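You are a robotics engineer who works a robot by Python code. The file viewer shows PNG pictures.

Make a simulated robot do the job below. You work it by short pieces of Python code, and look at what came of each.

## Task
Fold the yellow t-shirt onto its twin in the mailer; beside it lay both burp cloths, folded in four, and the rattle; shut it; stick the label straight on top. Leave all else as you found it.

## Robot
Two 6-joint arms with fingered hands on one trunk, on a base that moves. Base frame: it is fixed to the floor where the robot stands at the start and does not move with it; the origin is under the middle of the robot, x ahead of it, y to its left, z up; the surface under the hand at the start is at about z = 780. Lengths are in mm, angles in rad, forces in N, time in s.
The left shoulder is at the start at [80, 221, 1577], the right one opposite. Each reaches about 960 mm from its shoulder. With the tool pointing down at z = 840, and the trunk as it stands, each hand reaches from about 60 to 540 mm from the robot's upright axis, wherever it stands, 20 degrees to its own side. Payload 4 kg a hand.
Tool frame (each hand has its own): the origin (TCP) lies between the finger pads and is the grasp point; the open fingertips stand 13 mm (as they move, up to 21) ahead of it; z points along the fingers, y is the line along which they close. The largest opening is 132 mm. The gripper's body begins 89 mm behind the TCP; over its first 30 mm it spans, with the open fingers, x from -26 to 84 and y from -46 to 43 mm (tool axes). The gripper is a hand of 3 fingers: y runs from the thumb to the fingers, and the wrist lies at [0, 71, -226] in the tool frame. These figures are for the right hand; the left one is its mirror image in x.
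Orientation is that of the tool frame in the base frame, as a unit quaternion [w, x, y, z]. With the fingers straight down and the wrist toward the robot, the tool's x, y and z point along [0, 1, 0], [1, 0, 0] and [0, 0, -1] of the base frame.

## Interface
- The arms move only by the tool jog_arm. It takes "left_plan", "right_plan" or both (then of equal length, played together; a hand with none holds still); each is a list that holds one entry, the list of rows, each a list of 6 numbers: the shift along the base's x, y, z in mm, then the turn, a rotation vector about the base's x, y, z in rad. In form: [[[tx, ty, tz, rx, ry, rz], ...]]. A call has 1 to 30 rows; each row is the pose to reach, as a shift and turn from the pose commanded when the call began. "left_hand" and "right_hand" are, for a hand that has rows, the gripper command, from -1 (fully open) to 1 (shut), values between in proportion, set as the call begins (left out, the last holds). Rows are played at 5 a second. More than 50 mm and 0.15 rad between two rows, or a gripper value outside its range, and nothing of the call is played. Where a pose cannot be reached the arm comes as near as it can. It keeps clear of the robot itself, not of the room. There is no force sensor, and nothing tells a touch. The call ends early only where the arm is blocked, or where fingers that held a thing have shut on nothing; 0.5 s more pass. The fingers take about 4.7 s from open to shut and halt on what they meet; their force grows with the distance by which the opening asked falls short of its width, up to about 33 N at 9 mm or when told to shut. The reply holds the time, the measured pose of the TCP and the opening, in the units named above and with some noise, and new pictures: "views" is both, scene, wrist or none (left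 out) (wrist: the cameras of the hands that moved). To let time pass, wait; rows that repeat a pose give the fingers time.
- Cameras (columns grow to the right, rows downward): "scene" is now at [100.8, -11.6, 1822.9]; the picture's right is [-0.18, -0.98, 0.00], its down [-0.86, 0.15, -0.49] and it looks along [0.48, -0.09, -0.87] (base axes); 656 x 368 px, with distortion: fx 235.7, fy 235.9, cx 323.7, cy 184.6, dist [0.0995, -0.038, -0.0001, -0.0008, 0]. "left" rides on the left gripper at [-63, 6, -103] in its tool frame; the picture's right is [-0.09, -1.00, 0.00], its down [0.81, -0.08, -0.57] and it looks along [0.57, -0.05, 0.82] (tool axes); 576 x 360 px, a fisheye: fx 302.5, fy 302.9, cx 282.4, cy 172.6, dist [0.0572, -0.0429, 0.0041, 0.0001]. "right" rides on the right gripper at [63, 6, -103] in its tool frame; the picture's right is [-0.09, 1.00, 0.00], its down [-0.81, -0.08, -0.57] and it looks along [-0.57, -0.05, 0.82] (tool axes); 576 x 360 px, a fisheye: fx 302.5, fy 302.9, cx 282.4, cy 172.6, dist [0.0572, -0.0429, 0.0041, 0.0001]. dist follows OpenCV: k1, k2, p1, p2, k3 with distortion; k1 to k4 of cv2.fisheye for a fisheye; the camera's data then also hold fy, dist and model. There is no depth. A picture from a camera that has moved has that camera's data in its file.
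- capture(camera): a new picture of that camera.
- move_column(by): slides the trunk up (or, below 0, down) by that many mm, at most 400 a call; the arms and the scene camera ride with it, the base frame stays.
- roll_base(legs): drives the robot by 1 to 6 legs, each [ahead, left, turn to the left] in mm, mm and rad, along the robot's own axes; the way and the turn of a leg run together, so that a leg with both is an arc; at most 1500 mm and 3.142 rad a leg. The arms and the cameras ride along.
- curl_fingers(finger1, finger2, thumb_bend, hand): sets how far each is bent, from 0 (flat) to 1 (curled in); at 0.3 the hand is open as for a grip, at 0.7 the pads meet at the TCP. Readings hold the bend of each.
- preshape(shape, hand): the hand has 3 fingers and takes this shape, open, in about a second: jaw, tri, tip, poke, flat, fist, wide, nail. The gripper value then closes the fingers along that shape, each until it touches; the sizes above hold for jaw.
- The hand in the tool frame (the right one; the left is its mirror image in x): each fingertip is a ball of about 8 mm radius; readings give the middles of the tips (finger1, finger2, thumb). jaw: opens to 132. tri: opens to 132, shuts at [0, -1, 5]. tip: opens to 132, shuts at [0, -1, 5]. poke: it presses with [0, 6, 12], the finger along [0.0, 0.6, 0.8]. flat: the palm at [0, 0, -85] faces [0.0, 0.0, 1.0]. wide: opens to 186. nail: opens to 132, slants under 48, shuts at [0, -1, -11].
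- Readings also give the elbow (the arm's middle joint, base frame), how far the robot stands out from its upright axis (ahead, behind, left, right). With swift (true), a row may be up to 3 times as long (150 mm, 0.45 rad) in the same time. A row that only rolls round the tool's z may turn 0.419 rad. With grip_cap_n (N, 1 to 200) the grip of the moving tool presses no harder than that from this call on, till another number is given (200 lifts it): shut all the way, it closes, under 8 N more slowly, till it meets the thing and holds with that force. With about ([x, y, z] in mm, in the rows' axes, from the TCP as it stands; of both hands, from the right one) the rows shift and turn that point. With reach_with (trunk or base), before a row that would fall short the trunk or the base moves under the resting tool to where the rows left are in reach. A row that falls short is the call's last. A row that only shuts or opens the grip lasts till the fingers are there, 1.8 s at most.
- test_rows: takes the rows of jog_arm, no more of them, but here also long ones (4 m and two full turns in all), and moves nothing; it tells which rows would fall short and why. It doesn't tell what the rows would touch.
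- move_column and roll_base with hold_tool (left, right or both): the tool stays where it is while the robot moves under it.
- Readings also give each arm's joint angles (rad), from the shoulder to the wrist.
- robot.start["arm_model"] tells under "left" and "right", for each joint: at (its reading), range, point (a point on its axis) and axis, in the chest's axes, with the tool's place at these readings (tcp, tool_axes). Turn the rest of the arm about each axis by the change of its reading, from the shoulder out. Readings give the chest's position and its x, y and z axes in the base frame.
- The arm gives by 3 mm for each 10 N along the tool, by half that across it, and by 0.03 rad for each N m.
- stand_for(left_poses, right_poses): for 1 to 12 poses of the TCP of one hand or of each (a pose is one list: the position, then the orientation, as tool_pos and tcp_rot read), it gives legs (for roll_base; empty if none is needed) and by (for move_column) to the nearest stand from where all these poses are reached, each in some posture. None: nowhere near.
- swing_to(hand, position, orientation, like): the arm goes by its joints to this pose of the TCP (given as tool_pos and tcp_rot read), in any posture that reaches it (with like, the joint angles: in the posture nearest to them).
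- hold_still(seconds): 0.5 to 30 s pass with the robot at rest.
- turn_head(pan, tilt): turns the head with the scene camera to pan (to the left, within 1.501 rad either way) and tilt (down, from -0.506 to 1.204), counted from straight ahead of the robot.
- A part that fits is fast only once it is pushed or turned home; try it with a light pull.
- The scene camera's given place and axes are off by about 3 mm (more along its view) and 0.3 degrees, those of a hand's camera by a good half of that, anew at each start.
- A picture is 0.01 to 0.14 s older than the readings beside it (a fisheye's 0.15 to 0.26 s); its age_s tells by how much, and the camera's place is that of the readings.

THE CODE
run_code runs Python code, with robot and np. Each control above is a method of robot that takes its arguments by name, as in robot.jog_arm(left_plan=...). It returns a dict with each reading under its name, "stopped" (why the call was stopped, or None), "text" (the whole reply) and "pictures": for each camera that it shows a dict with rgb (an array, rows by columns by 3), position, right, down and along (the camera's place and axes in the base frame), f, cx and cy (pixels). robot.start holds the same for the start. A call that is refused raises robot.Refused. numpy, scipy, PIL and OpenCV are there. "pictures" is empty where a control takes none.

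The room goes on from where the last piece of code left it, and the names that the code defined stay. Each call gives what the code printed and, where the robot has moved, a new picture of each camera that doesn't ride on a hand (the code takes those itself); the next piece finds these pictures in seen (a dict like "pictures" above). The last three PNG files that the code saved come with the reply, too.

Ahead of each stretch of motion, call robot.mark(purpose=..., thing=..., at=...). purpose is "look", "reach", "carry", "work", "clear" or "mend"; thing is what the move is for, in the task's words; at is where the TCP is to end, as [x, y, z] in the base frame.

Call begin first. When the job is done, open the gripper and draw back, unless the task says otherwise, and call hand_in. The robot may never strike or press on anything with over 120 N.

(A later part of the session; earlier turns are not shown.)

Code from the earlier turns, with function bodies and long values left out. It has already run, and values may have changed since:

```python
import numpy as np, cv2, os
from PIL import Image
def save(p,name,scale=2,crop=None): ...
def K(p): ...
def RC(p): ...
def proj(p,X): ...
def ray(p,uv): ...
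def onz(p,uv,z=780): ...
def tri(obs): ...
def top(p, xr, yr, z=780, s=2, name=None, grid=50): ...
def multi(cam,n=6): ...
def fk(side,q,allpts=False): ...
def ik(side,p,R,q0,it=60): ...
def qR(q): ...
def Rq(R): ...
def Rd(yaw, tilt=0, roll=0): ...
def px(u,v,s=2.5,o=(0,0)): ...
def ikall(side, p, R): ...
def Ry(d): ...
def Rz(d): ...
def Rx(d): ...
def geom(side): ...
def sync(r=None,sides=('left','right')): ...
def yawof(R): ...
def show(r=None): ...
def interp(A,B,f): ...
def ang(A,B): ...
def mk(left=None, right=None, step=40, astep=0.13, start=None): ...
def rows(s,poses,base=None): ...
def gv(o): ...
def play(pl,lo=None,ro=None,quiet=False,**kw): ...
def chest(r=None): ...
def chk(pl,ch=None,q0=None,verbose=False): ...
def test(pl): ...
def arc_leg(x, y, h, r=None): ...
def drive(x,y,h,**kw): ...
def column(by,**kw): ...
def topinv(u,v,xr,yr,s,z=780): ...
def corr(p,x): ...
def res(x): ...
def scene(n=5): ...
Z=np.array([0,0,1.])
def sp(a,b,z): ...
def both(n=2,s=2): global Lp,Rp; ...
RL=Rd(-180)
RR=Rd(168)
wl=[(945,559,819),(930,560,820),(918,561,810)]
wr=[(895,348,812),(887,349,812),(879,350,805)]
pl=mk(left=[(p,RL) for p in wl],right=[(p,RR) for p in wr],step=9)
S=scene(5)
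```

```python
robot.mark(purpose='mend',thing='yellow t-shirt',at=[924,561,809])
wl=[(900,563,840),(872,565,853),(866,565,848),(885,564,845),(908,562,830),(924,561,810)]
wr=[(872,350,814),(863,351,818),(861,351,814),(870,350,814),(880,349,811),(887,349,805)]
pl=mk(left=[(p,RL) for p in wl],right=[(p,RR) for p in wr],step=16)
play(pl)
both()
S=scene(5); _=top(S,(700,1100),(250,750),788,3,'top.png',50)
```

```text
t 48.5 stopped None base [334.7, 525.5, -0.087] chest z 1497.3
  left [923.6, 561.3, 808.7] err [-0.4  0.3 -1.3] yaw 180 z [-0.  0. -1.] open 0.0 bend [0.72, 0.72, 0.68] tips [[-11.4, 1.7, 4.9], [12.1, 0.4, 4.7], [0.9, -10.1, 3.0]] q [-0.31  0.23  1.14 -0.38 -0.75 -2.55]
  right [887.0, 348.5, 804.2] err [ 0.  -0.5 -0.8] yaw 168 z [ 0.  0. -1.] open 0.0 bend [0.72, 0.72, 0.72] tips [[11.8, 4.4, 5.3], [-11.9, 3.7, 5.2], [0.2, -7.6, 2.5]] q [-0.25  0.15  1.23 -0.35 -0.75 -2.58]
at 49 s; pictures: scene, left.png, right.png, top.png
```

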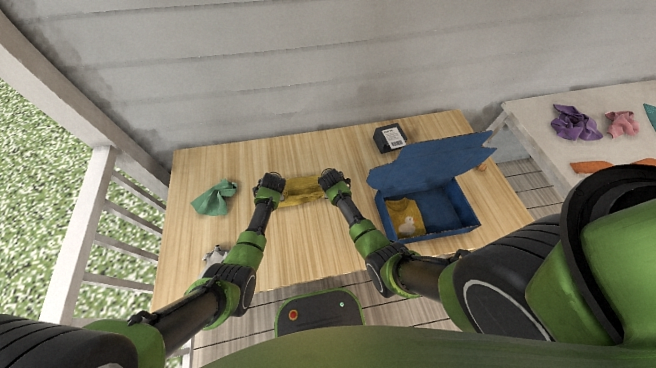

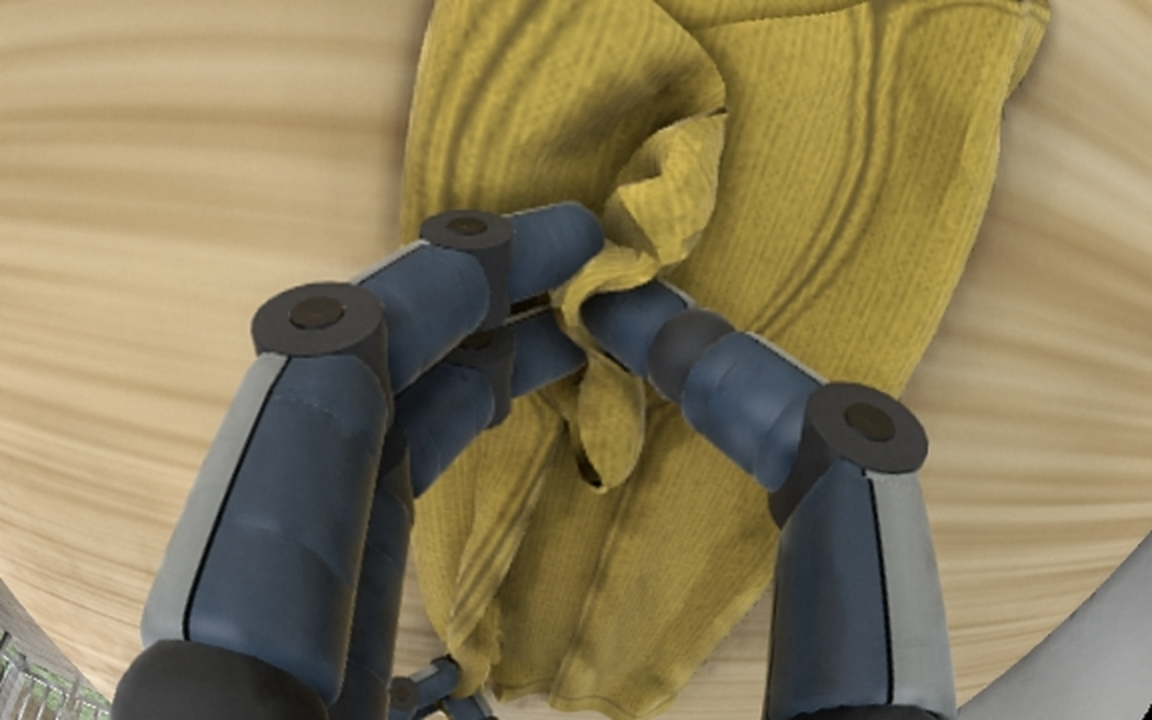

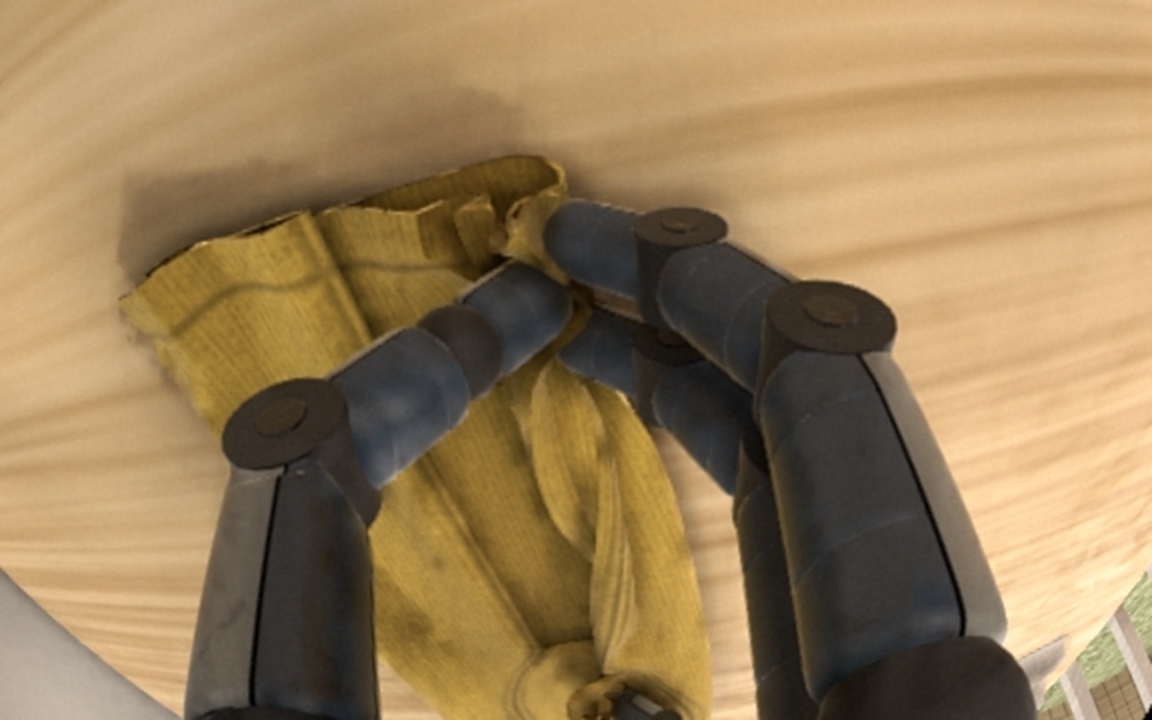

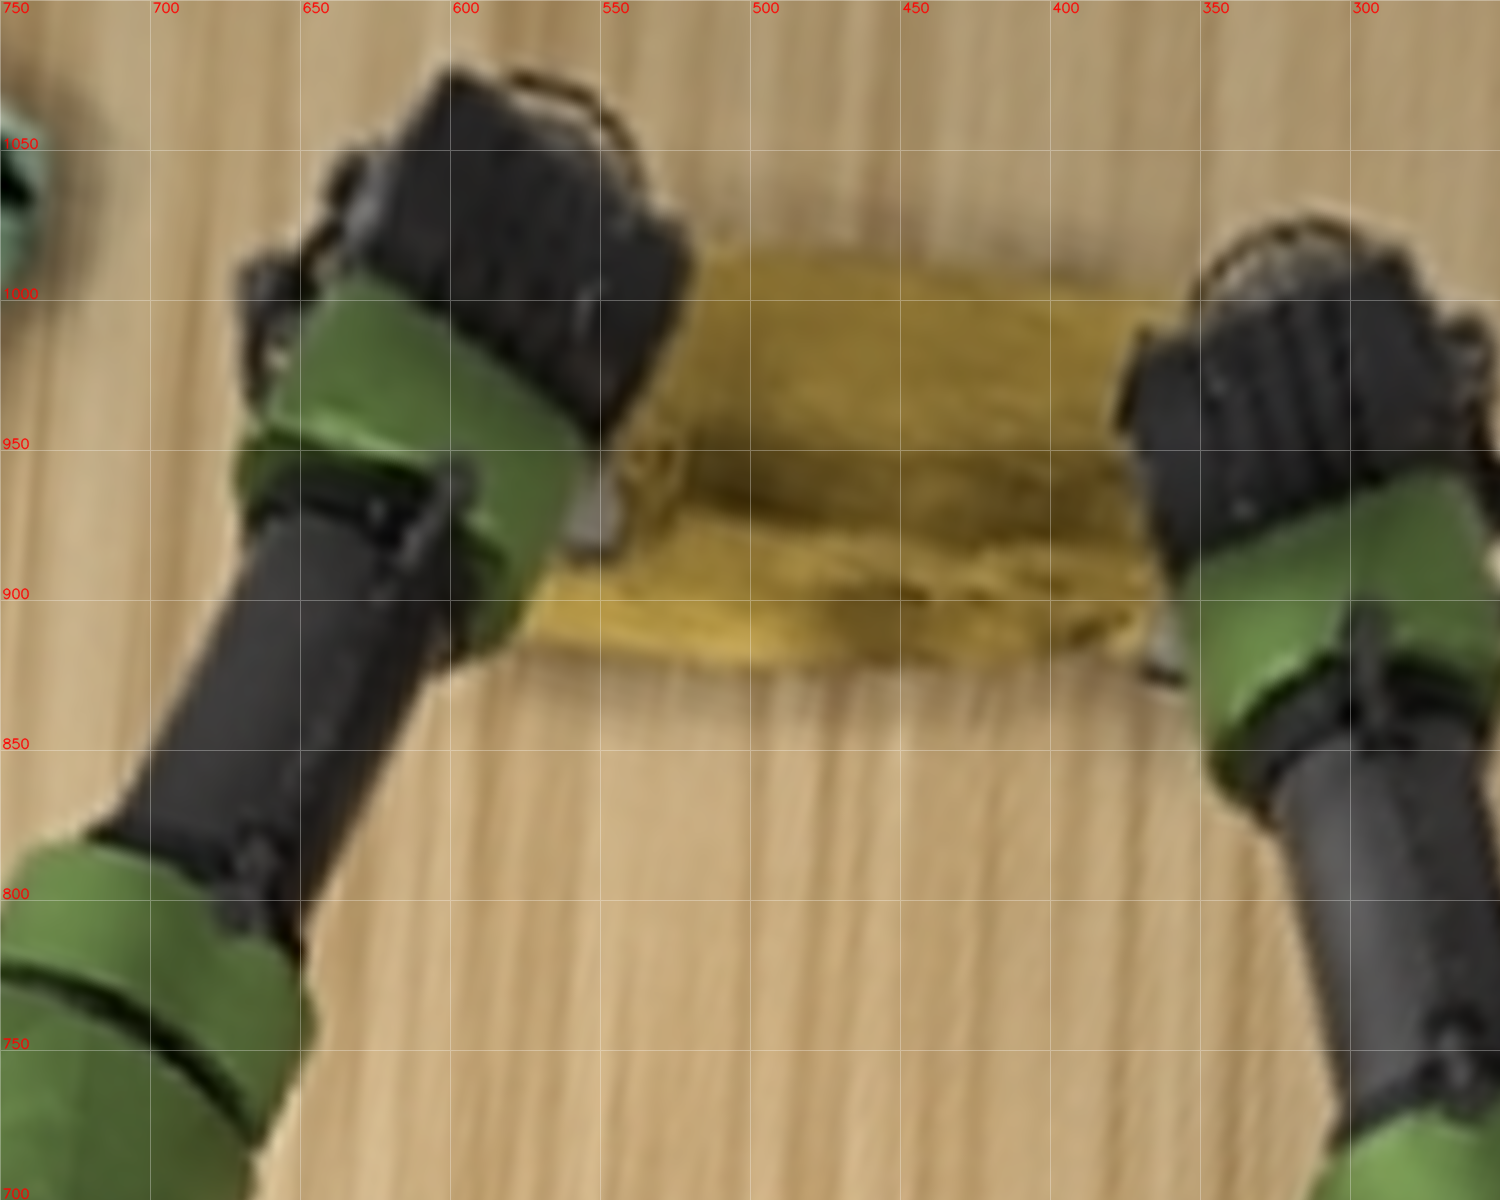

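```python
robot.mark(purpose='work',thing='yellow t-shirt',at=[899,348,805])
play(mk(left=[((928,561,810),RL)],right=[((899,348,805),RR)],step=6),quiet=True)
robot.mark(purpose='clear',thing='yellow t-shirt',at=[900,620,900])
wl=[(930,561,810),(936,560,810),(943,560,811),(951,559,812),(960,558,814),(968,558,820),(972,560,845),(960,580,880),(935,615,905),(900,660,915)]
wr=[(901,348,805),(906,348,805),(912,347,806),(919,347,807),(927,346,809),(933,346,816),(936,346,840),(925,345,875),(895,345,900),(850,345,915),]
pl=mk(left=[(p,RL) for p in wl],right=[(p,RR) for p in wr],step=45)
chk(pl)
play(pl,lo=30,ro=28)
both()
S=scene(5); _=top(S,(700,1100),(250,750),788,3,'top.png',50)
```

```text
left n 12 bad rows [] qmin [-0.3   0.05  0.97 -0.37 -1.04 -2.92] qmax [-0.1   0.37  1.68 -0.14 -0.7  -2.55]
right n 12 bad rows [] qmin [-0.25  0.02  1.07 -0.35 -1.08 -2.72] qmax [-0.23  0.29  1.71 -0.27 -0.71 -2.59]
t 52.5 stopped None base [334.7, 525.5, -0.087] chest z 1497.3
  left [900.2, 660.1, 913.7] err [ 0.2  0.1 -1.3] yaw 180 z [-0.  0. -1.] open 30.4 bend [0.61, 0.61, 0.61] tips [[-12.4, 23.2, 5.5], [12.1, 23.4, 5.3], [0.3, -24.1, 4.2]] q [-0.1   0.04  1.68 -0.14 -1.04 -2.92]
  right [849.8, 345.0, 913.7] err [-0.2  0.  -1.3] yaw 168 z [ 0.  0. -1.] open 28.8 bend [0.61, 0.62, 0.61] tips [[12.4, 21.9, 5.3], [-12.7, 21.6, 5.2], [0.0, -23.3, 3.2]] q [-0.26  0.01  1.72 -0.27 -1.08 -2.71]
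at 53 s; pictures: scene, left.png, right.png, top.png
```

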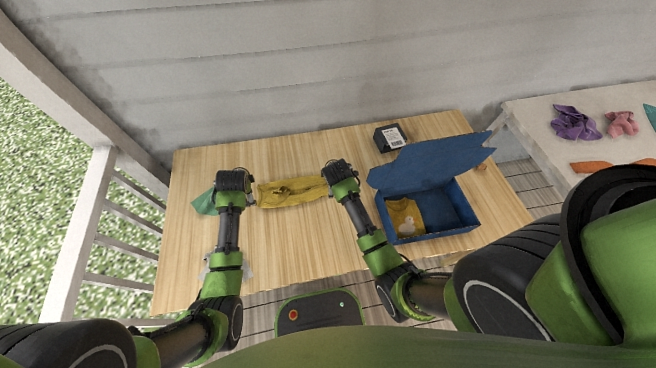

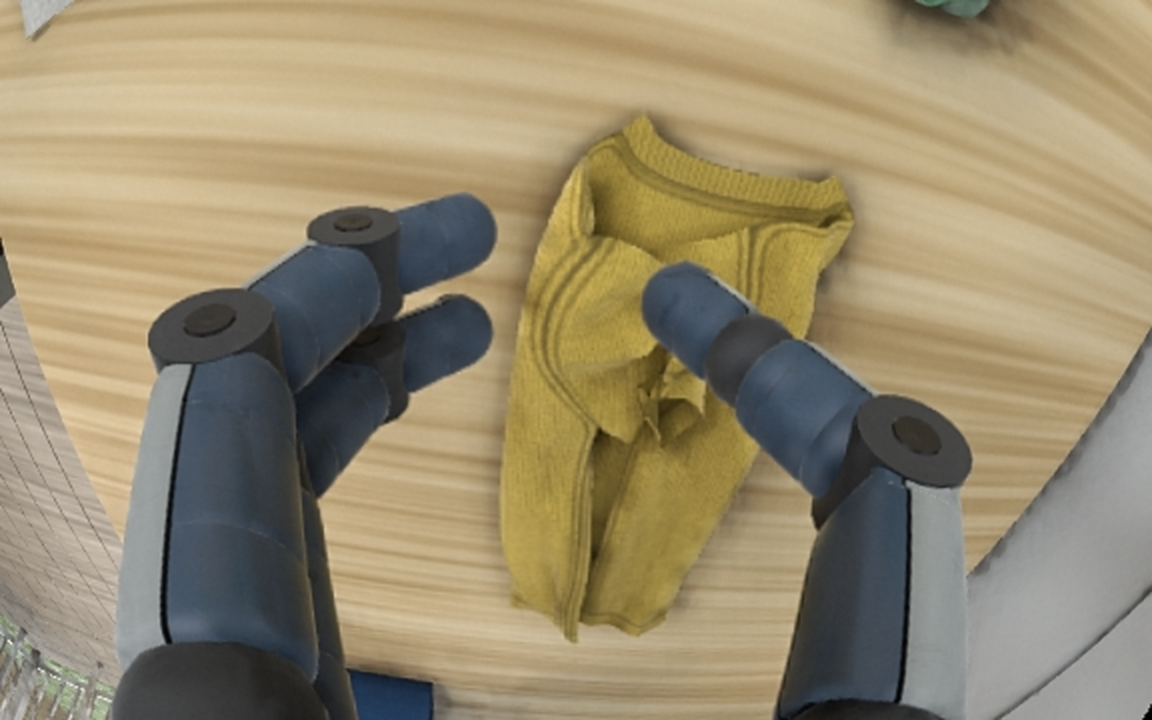

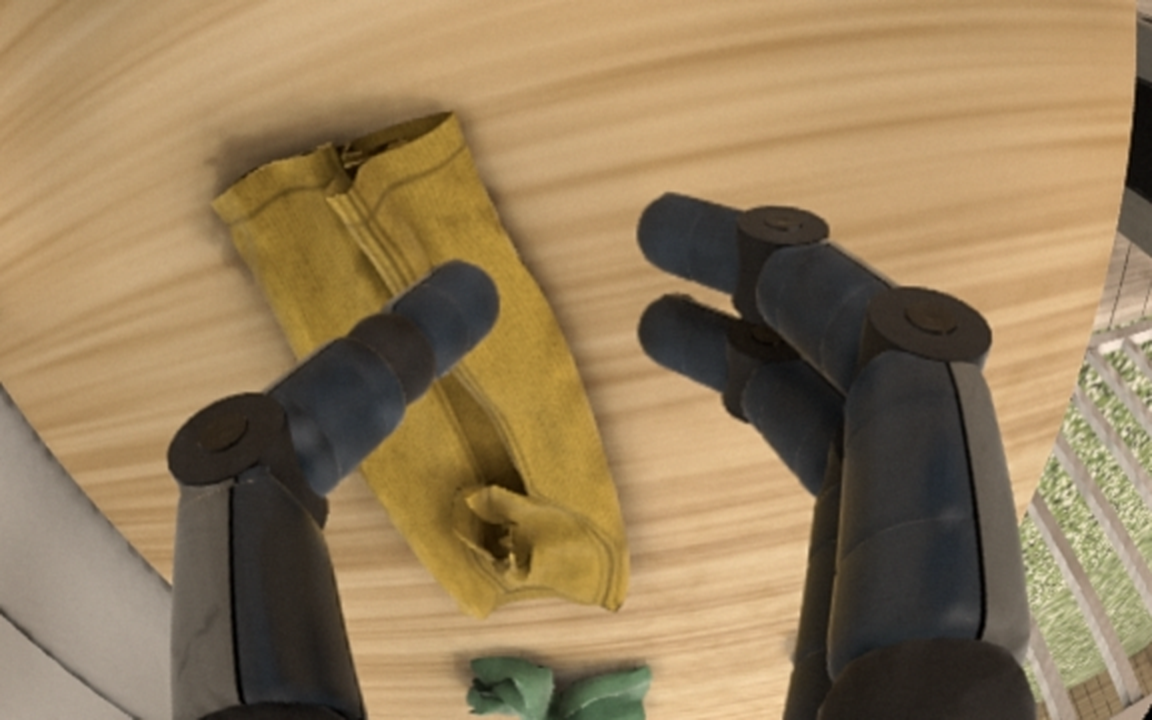

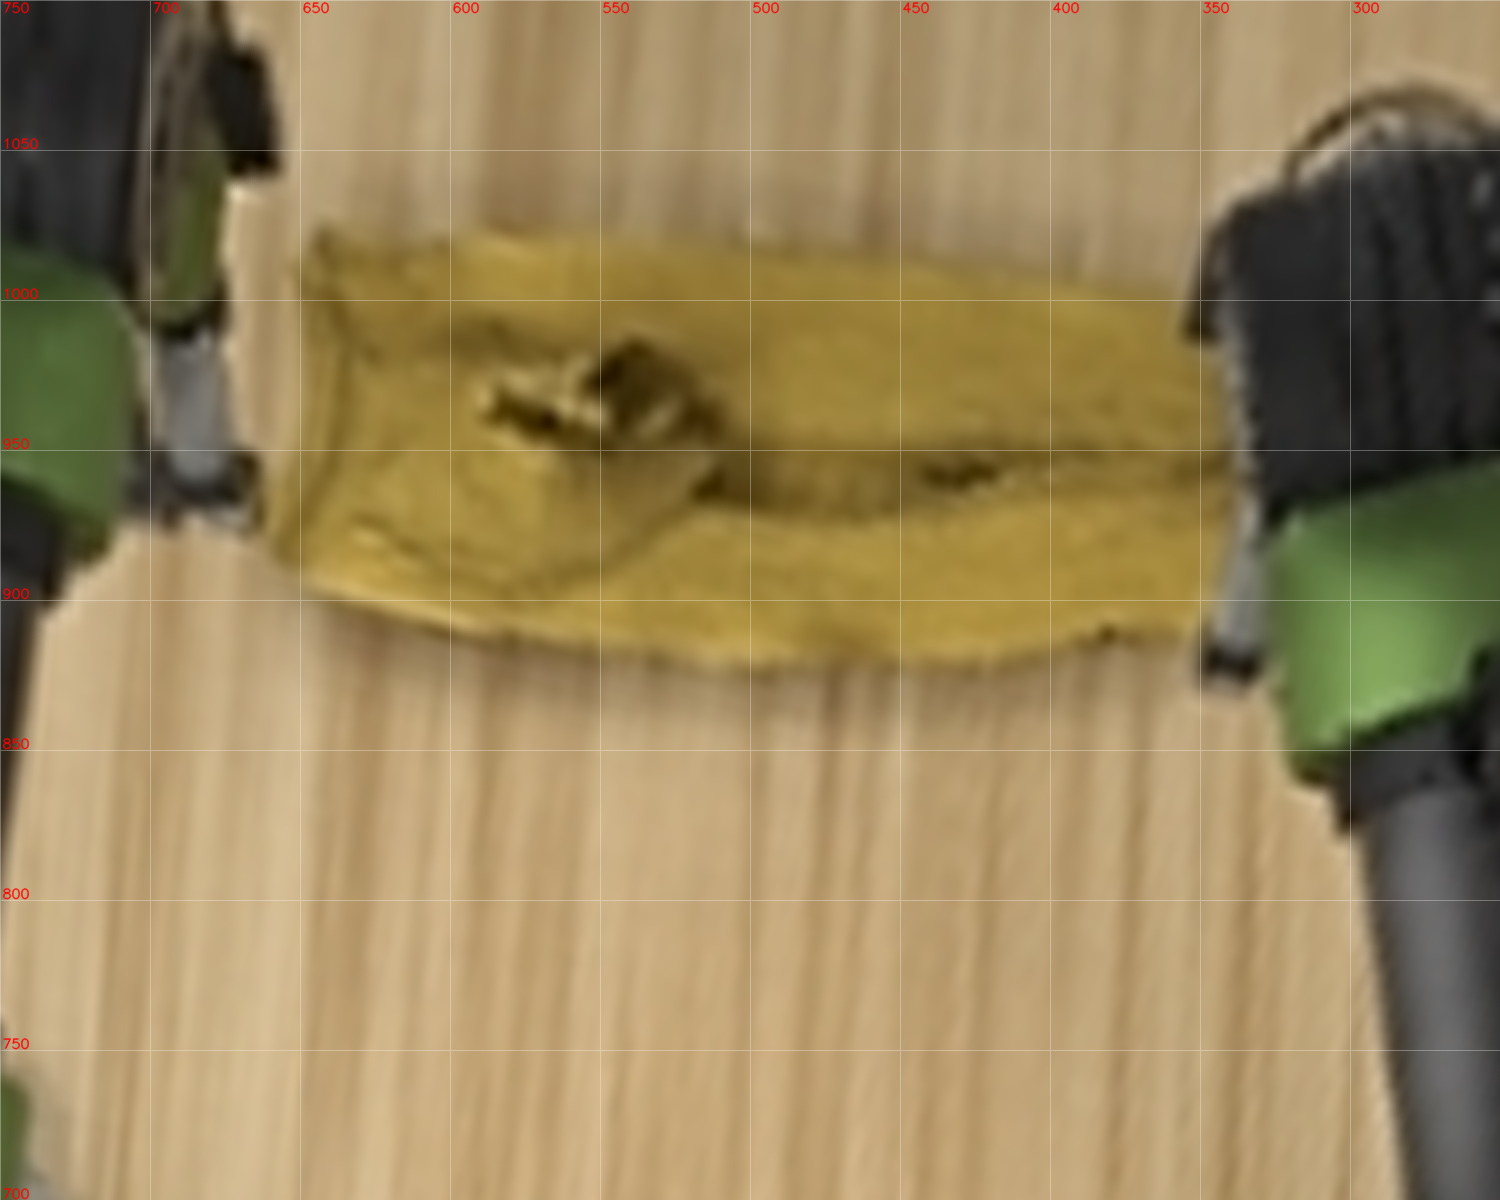

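```python
Lq=multi('left',6);Rq_=multi('right',6)
save(Lq,'left.png',6,(230,45,450,250));save(Rq_,'right.png',7,(160,200,330,320))
a=top(Lq,(830,1060),(290,700),786,3);b=top(Rq_,(830,1060),(290,700),786,3)
Image.fromarray(np.vstack([a,b])).save('top.png')
```

```text
at 53 s; pictures: left.png, right.png, top.png
```

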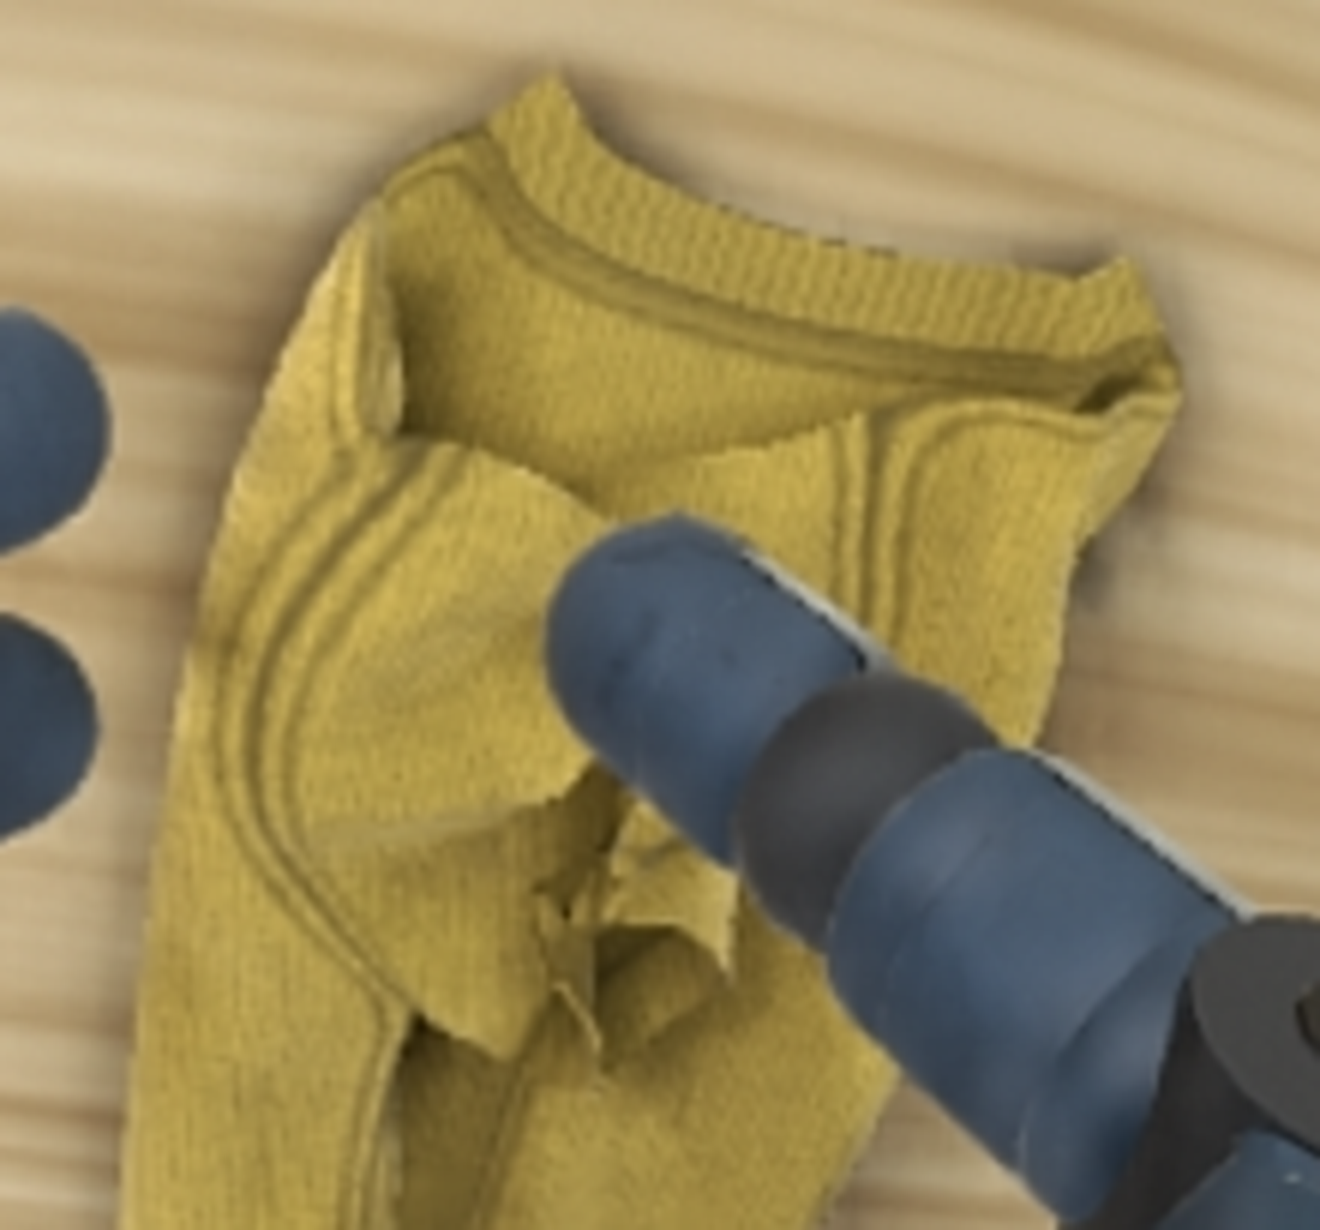

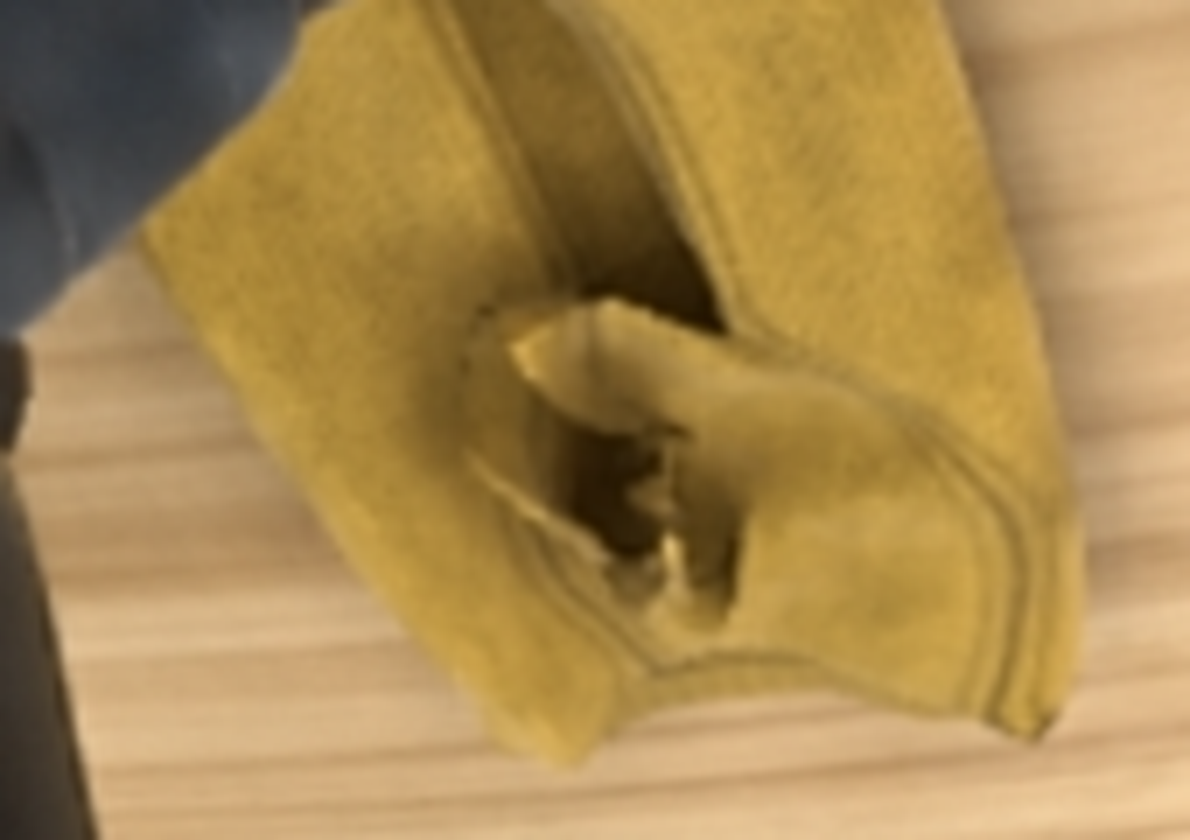

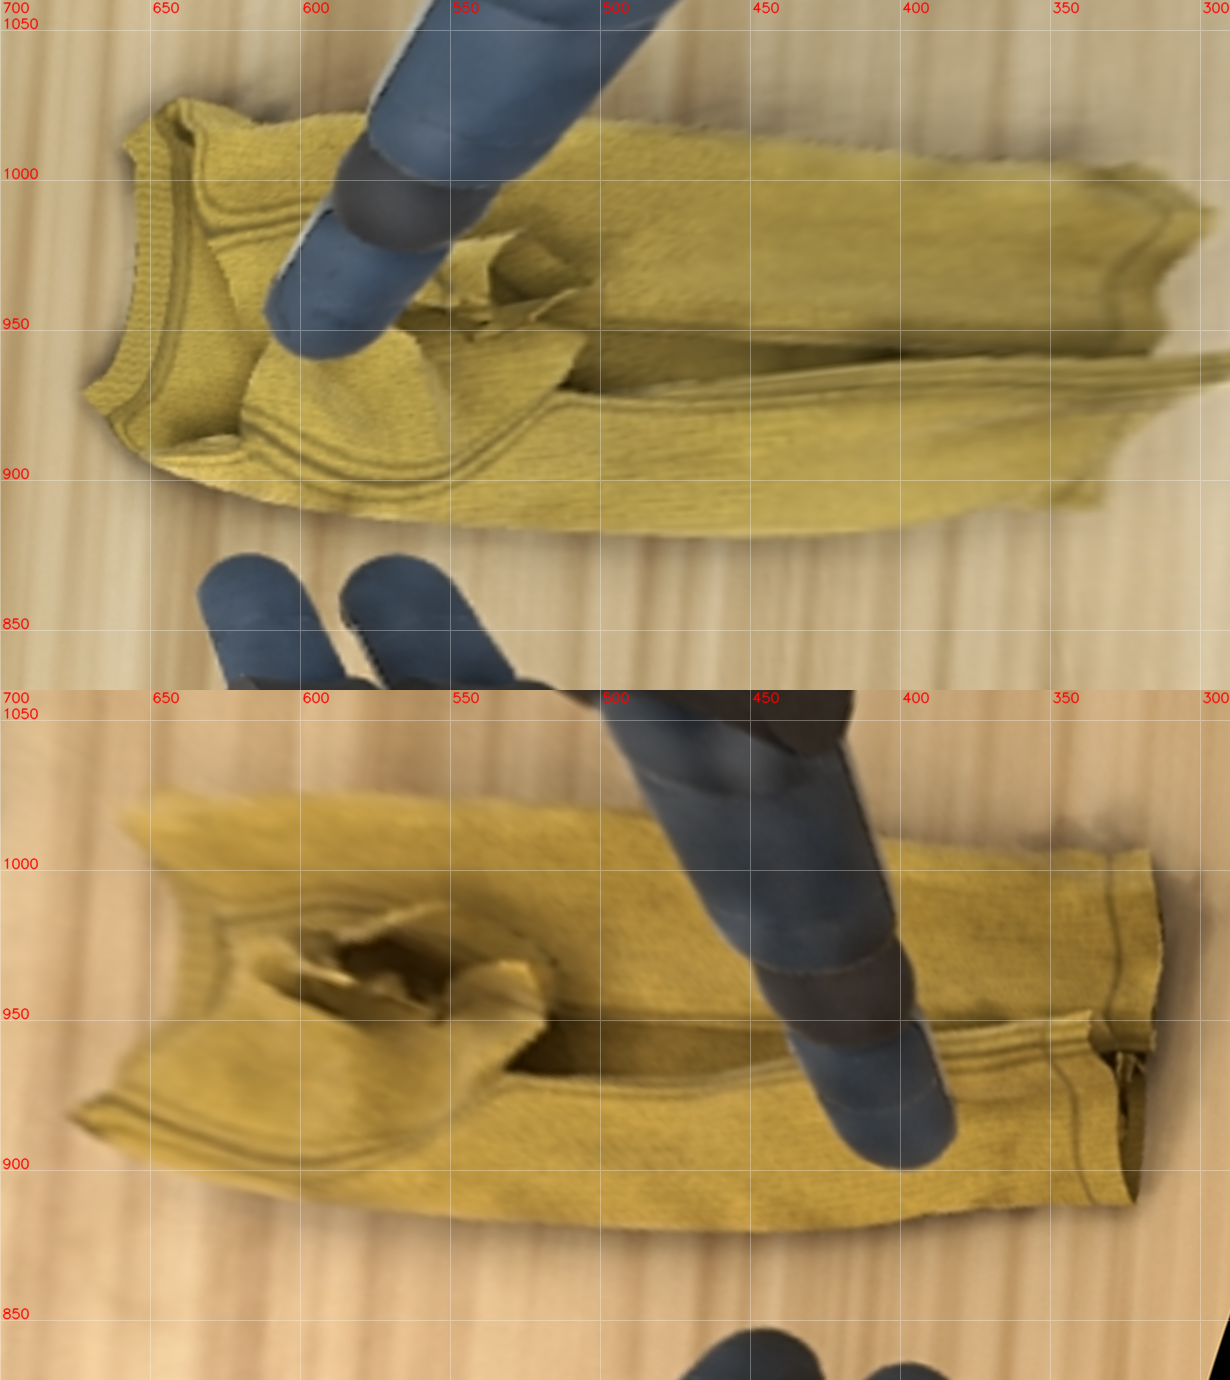

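```python
robot.mark(purpose='reach',thing='yellow t-shirt',at=[966,628,793])
drive(450,575,-0.087,hold_tool='left')
column(-80,hold_tool='both')
RR=Rd(87)
pR=np.array([966,628,793.])
pl=mk(left=[((800,745,940),Rd(-165)),((770,790,950),Rd(-150))],right=[((960,510,895),Rd(125)),(pR+55*Z,RR)])
chk(pl)
st={s:pl[s][-1] for s in pl}
p2=mk(right=[(pR,RR),((958,510,895),RR),((950,390,812),RR)],start=st); chk({'right':pl['right']+p2['right']})
```

```text
leg [110.563  59.331   0.   ]
t 55.8 stopped None base [451.9, 570.2, -0.085] chest z 1497.3
  left [897.9, 660.4, 914.1] err [0. 0. 0.] yaw 180 z [-0.  0. -1.] open 30.4 bend [0.61, 0.61, 0.61] tips [[-12.4, 23.2, 5.5], [12.1, 23.4, 5.3], [0.3, -24.1, 4.2]] q [-0.34 -0.21  1.94 -0.3  -1.1  -2.67]
  right [963.2, 394.8, 914.4] err [0. 0. 0.] yaw 168 z [ 0.  0. -1.] open 28.8 bend [0.61, 0.62, 0.61] tips [[12.4, 21.9, 5.3], [-12.7, 21.6, 5.2], [0.0, -23.3, 3.2]] q [-0.26  0.01  1.72 -0.27 -1.09 -2.71]
t 57.9 stopped None base [451.9, 570.2, -0.085] chest z 1417.7
  left [898.5, 659.9, 914.3] err [0. 0. 0.] yaw 180 z [-0.  0. -1.] open 30.4 bend [0.61, 0.61, 0.61] tips [[-12.4, 23.2, 5.5], [12.1, 23.4, 5.3], [0.3, -24.1, 4.2]] q [-0.34 -0.17  2.14 -0.28 -1.33 -2.74]
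  right [963.4, 394.6, 914.2] err [0. 0. 0.] yaw 168 z [ 0.  0. -1.] open 28.8 bend [0.61, 0.62, 0.61] tips [[12.4, 21.9, 5.3], [-12.7, 21.6, 5.2], [0.0, -23.3, 3.2]] q [-0.26  0.04  1.92 -0.25 -1.31 -2.78]
left n 12 bad rows [] qmin [-0.33 -0.56  2.19 -0.44 -1.41 -2.72] qmax [-0.1  -0.21  2.52 -0.3  -1.35 -2.48]
right n 12 bad rows [] qmin [-0.74  0.07  0.93 -0.71 -1.96 -2.6 ] qmax [-0.32  0.59  1.87 -0.37 -1.35 -0.96]
right n 22 bad rows [16, 17, 18] qmin [-0.74  0.07  0.65 -0.71 -2.01 -2.6 ] qmax [-0.32  0.66  1.87 -0.37 -1.35 -0.85]
at 58 s; pictures: scene
```

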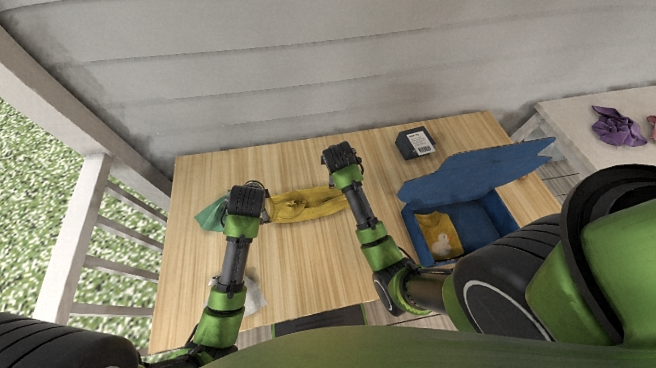

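```python
play(pl,ro=30)
both()
a=top(Rp,(830,1060),(290,700),786,3);b=top(Lp,(830,1060),(290,700),786,3)
Image.fromarray(np.vstack([a,b])).save('top.png')
```

```text
t 60.8 stopped None base [451.8, 570.2, -0.085] chest z 1417.7
  left [769.4, 791.5, 949.9] err [-0.6  1.5 -0.1] yaw -150 z [ 0. -0. -1.] open 30.4 bend [0.61, 0.61, 0.61] tips [[-12.4, 23.2, 5.5], [12.1, 23.4, 5.3], [0.3, -24.1, 4.2]] q [-0.1  -0.58  2.53 -0.44 -1.4  -2.48]
  right [965.8, 628.6, 847.6] err [-0.2  0.6 -0.4] yaw 87 z [ 0. -0. -1.] open 29.9 bend [0.61, 0.61, 0.61] tips [[12.4, 21.9, 5.3], [-11.8, 23.1, 4.8], [0.2, -24.2, 4.2]] q [-0.75  0.58  0.96 -0.56 -1.97 -0.96]
at 61 s; pictures: scene, left.png, right.png, top.png
```

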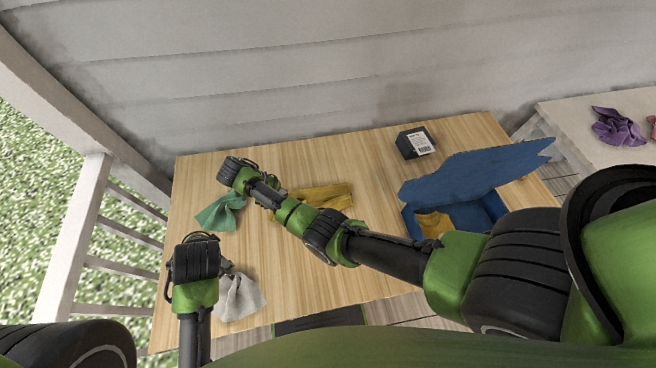

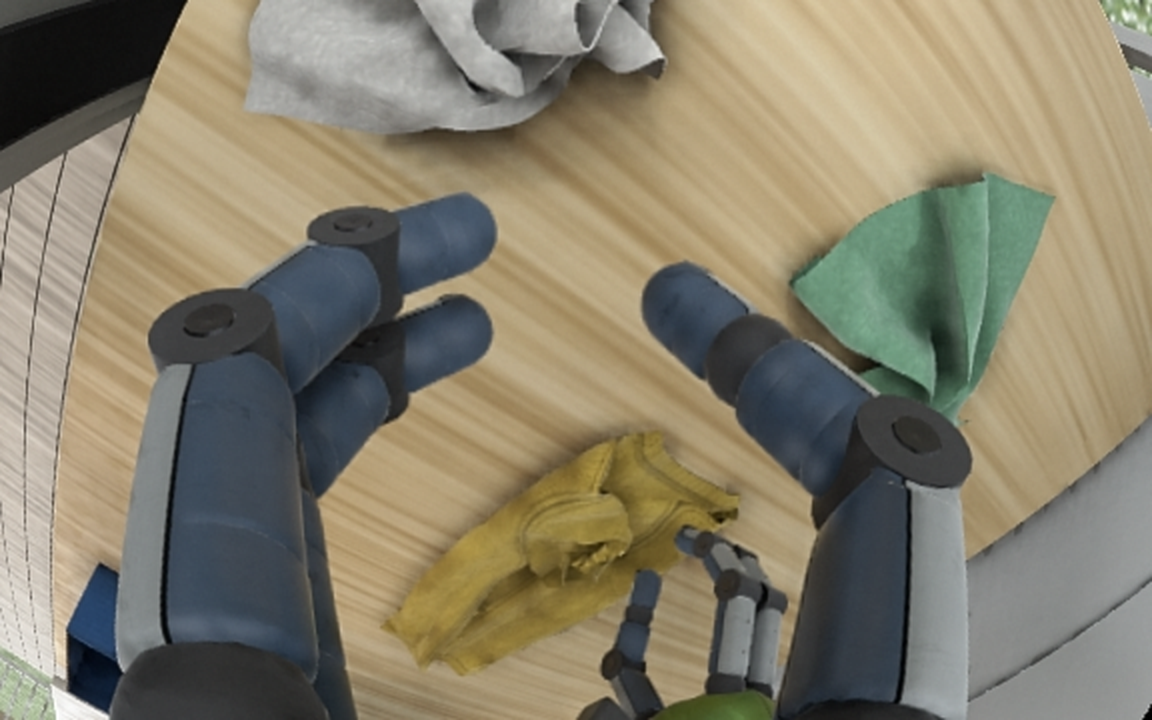

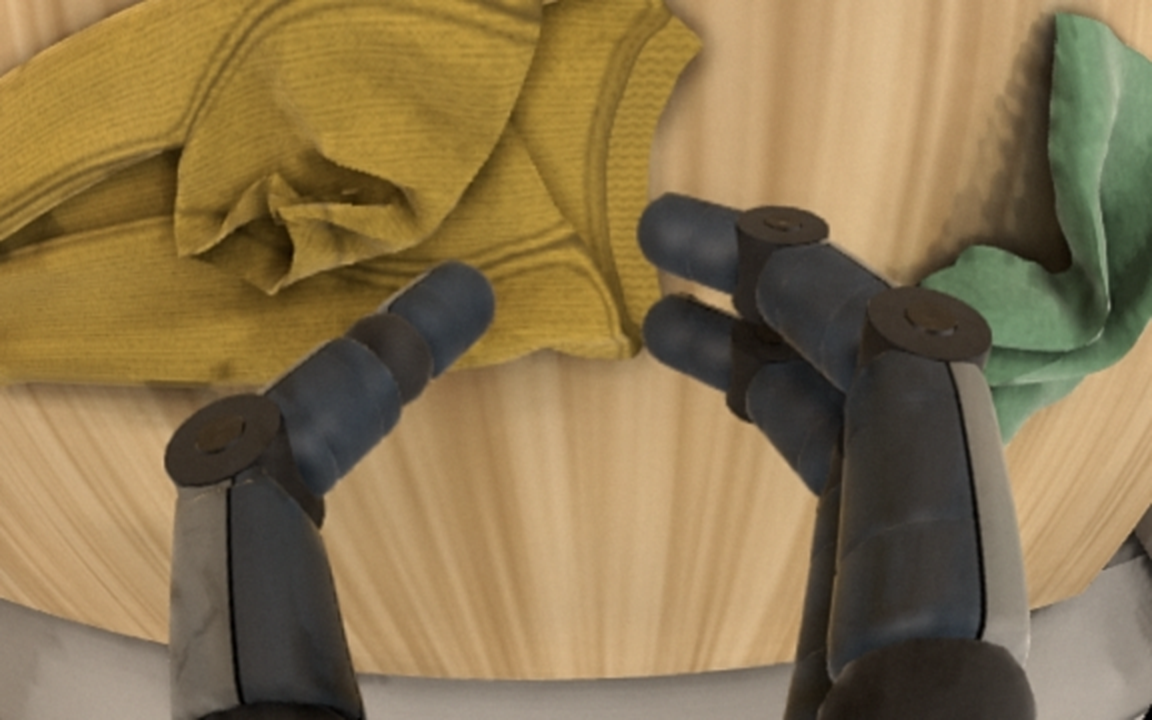

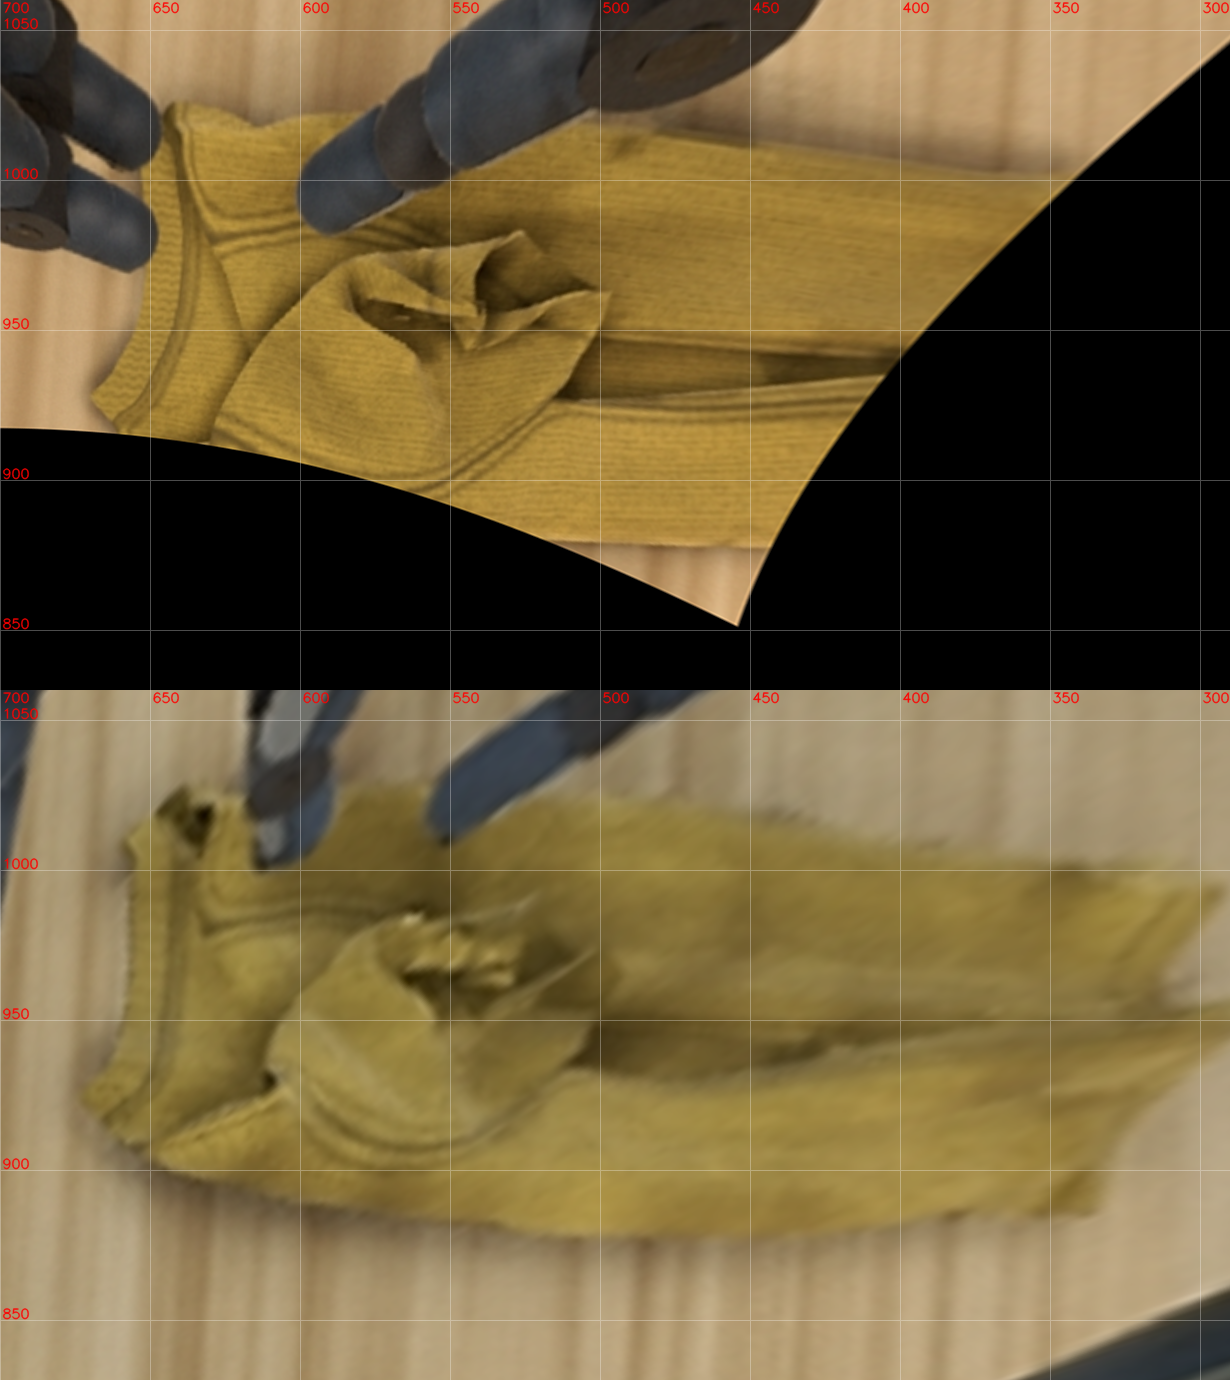

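```python
pR=np.array([957,623,793.5])
robot.mark(purpose='reach',thing='yellow t-shirt',at=pR.tolist())
play(mk(right=[(pR+14*Z,RR),(pR,RR)],step=[20,7]),ro=36)
robot.mark(purpose='work',thing='yellow t-shirt',at=pR.tolist())
play({'right':[(pR,RR)]*8},ro=0)
both()
```

```text
t 62.3 stopped None base [451.8, 570.2, -0.085] chest z 1418.0
  left [768.9, 791.3, 949.9] err [-1.1  1.3 -0.1] yaw -150 z [ 0.  0. -1.] open 30.4 bend [0.61, 0.61, 0.61] tips [[-12.4, 23.2, 5.5], [12.1, 23.4, 5.3], [0.3, -24.1, 4.2]] q [-0.1  -0.58  2.53 -0.44 -1.4  -2.48]
  right [957.4, 624.0, 797.5] err [0.4 1.  4. ] yaw 87 z [ 0.   -0.01 -1.  ] open 37.0 bend [0.59, 0.59, 0.59] tips [[11.4, 25.8, 5.1], [-11.5, 26.1, 5.1], [0.8, -27.3, 3.7]] q [-0.75  0.59  0.78 -0.53 -1.84 -0.87]
t 66.2 stopped None base [451.8, 570.2, -0.085] chest z 1417.7
  left [769.5, 791.4, 949.9] err [-0.5  1.4 -0.1] yaw -150 z [ 0.  0. -1.] open 30.4 bend [0.61, 0.61, 0.61] tips [[-12.4, 23.2, 5.5], [12.1, 23.4, 5.3], [0.3, -24.1, 4.2]] q [-0.1  -0.58  2.53 -0.44 -1.4  -2.48]
  right [957.4, 623.7, 794.7] err [0.4 0.7 1.2] yaw 87 z [ 0. -0. -1.] open 5.5 bend [0.77, 0.77, 0.64] tips [[11.8, -6.9, 1.2], [-12.2, -9.6, 1.3], [-0.2, -12.9, -1.2]] q [-0.75  0.59  0.78 -0.53 -1.83 -0.87]
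at 67 s; pictures: scene, left.png, right.png
```

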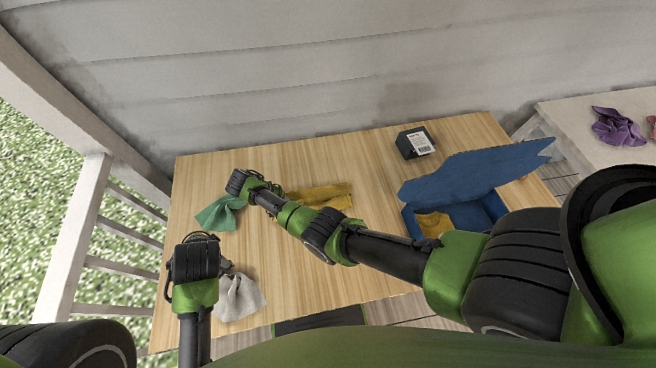

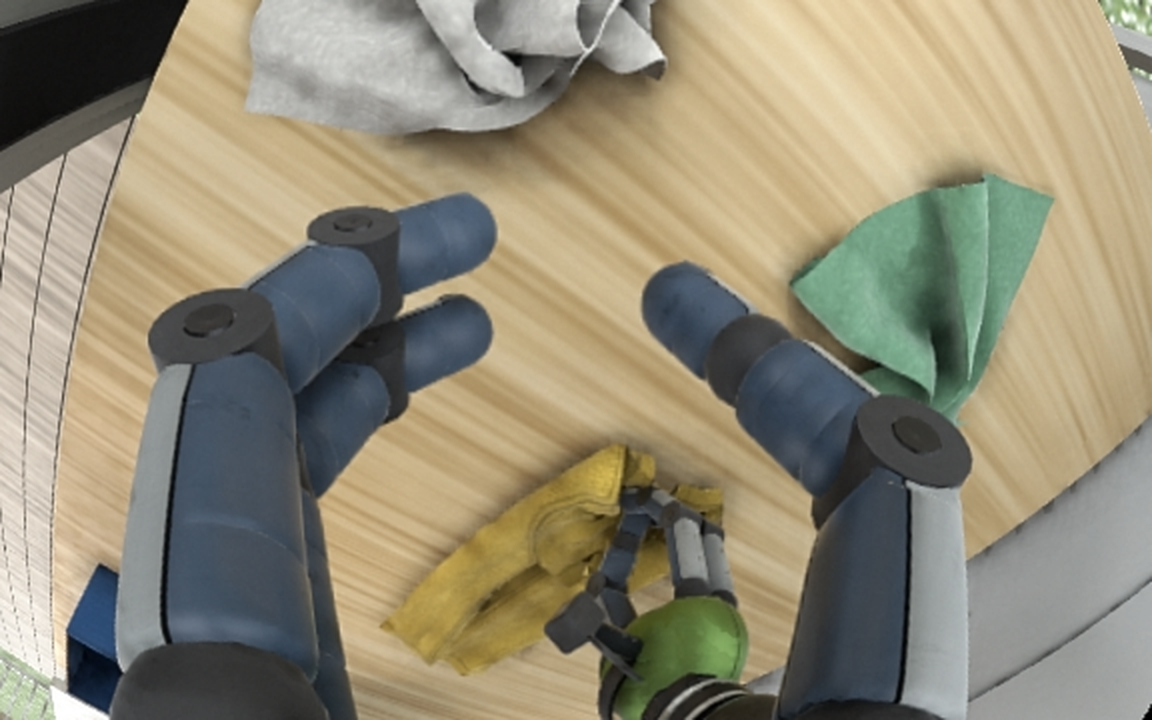

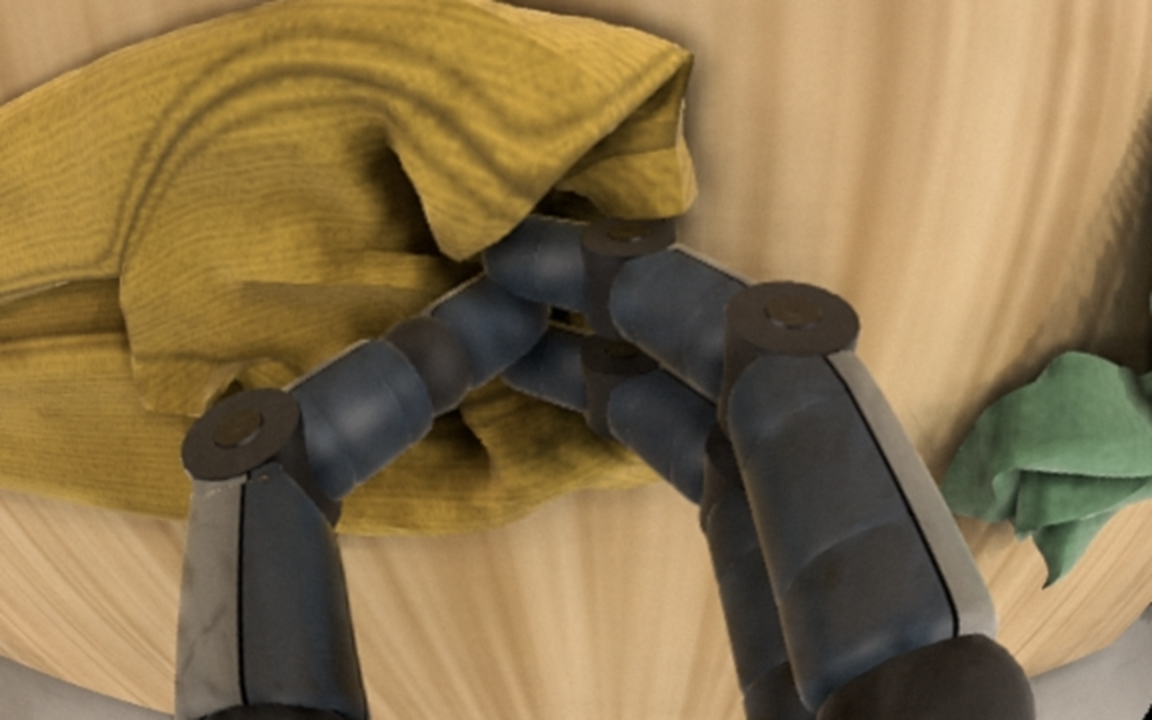

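```python
robot.mark(purpose='work',thing='yellow t-shirt',at=[957,612,825])
play(mk(right=[((957,620,808),RR),((957,610,828),RR)],step=10))
both()
```

```text
t 68.4 stopped None base [451.8, 570.2, -0.085] chest z 1417.7
  left [769.6, 791.5, 949.8] err [-0.4  1.5 -0.2] yaw -150 z [ 0.  0. -1.] open 30.4 bend [0.61, 0.61, 0.61] tips [[-12.4, 23.2, 5.5], [12.1, 23.4, 5.3], [0.3, -24.1, 4.2]] q [-0.1  -0.58  2.53 -0.44 -1.4  -2.48]
  right [957.4, 610.5, 827.8] err [ 0.4  0.5 -0.2] yaw 87 z [ 0. -0. -1.] open 4.0 bend [0.77, 0.77, 0.64] tips [[12.0, -7.8, 1.2], [-12.2, -9.6, 1.3], [0.3, -11.2, -0.7]] q [-0.73  0.52  0.99 -0.56 -1.95 -0.97]
at 69 s; pictures: scene, left.png, right.png
```

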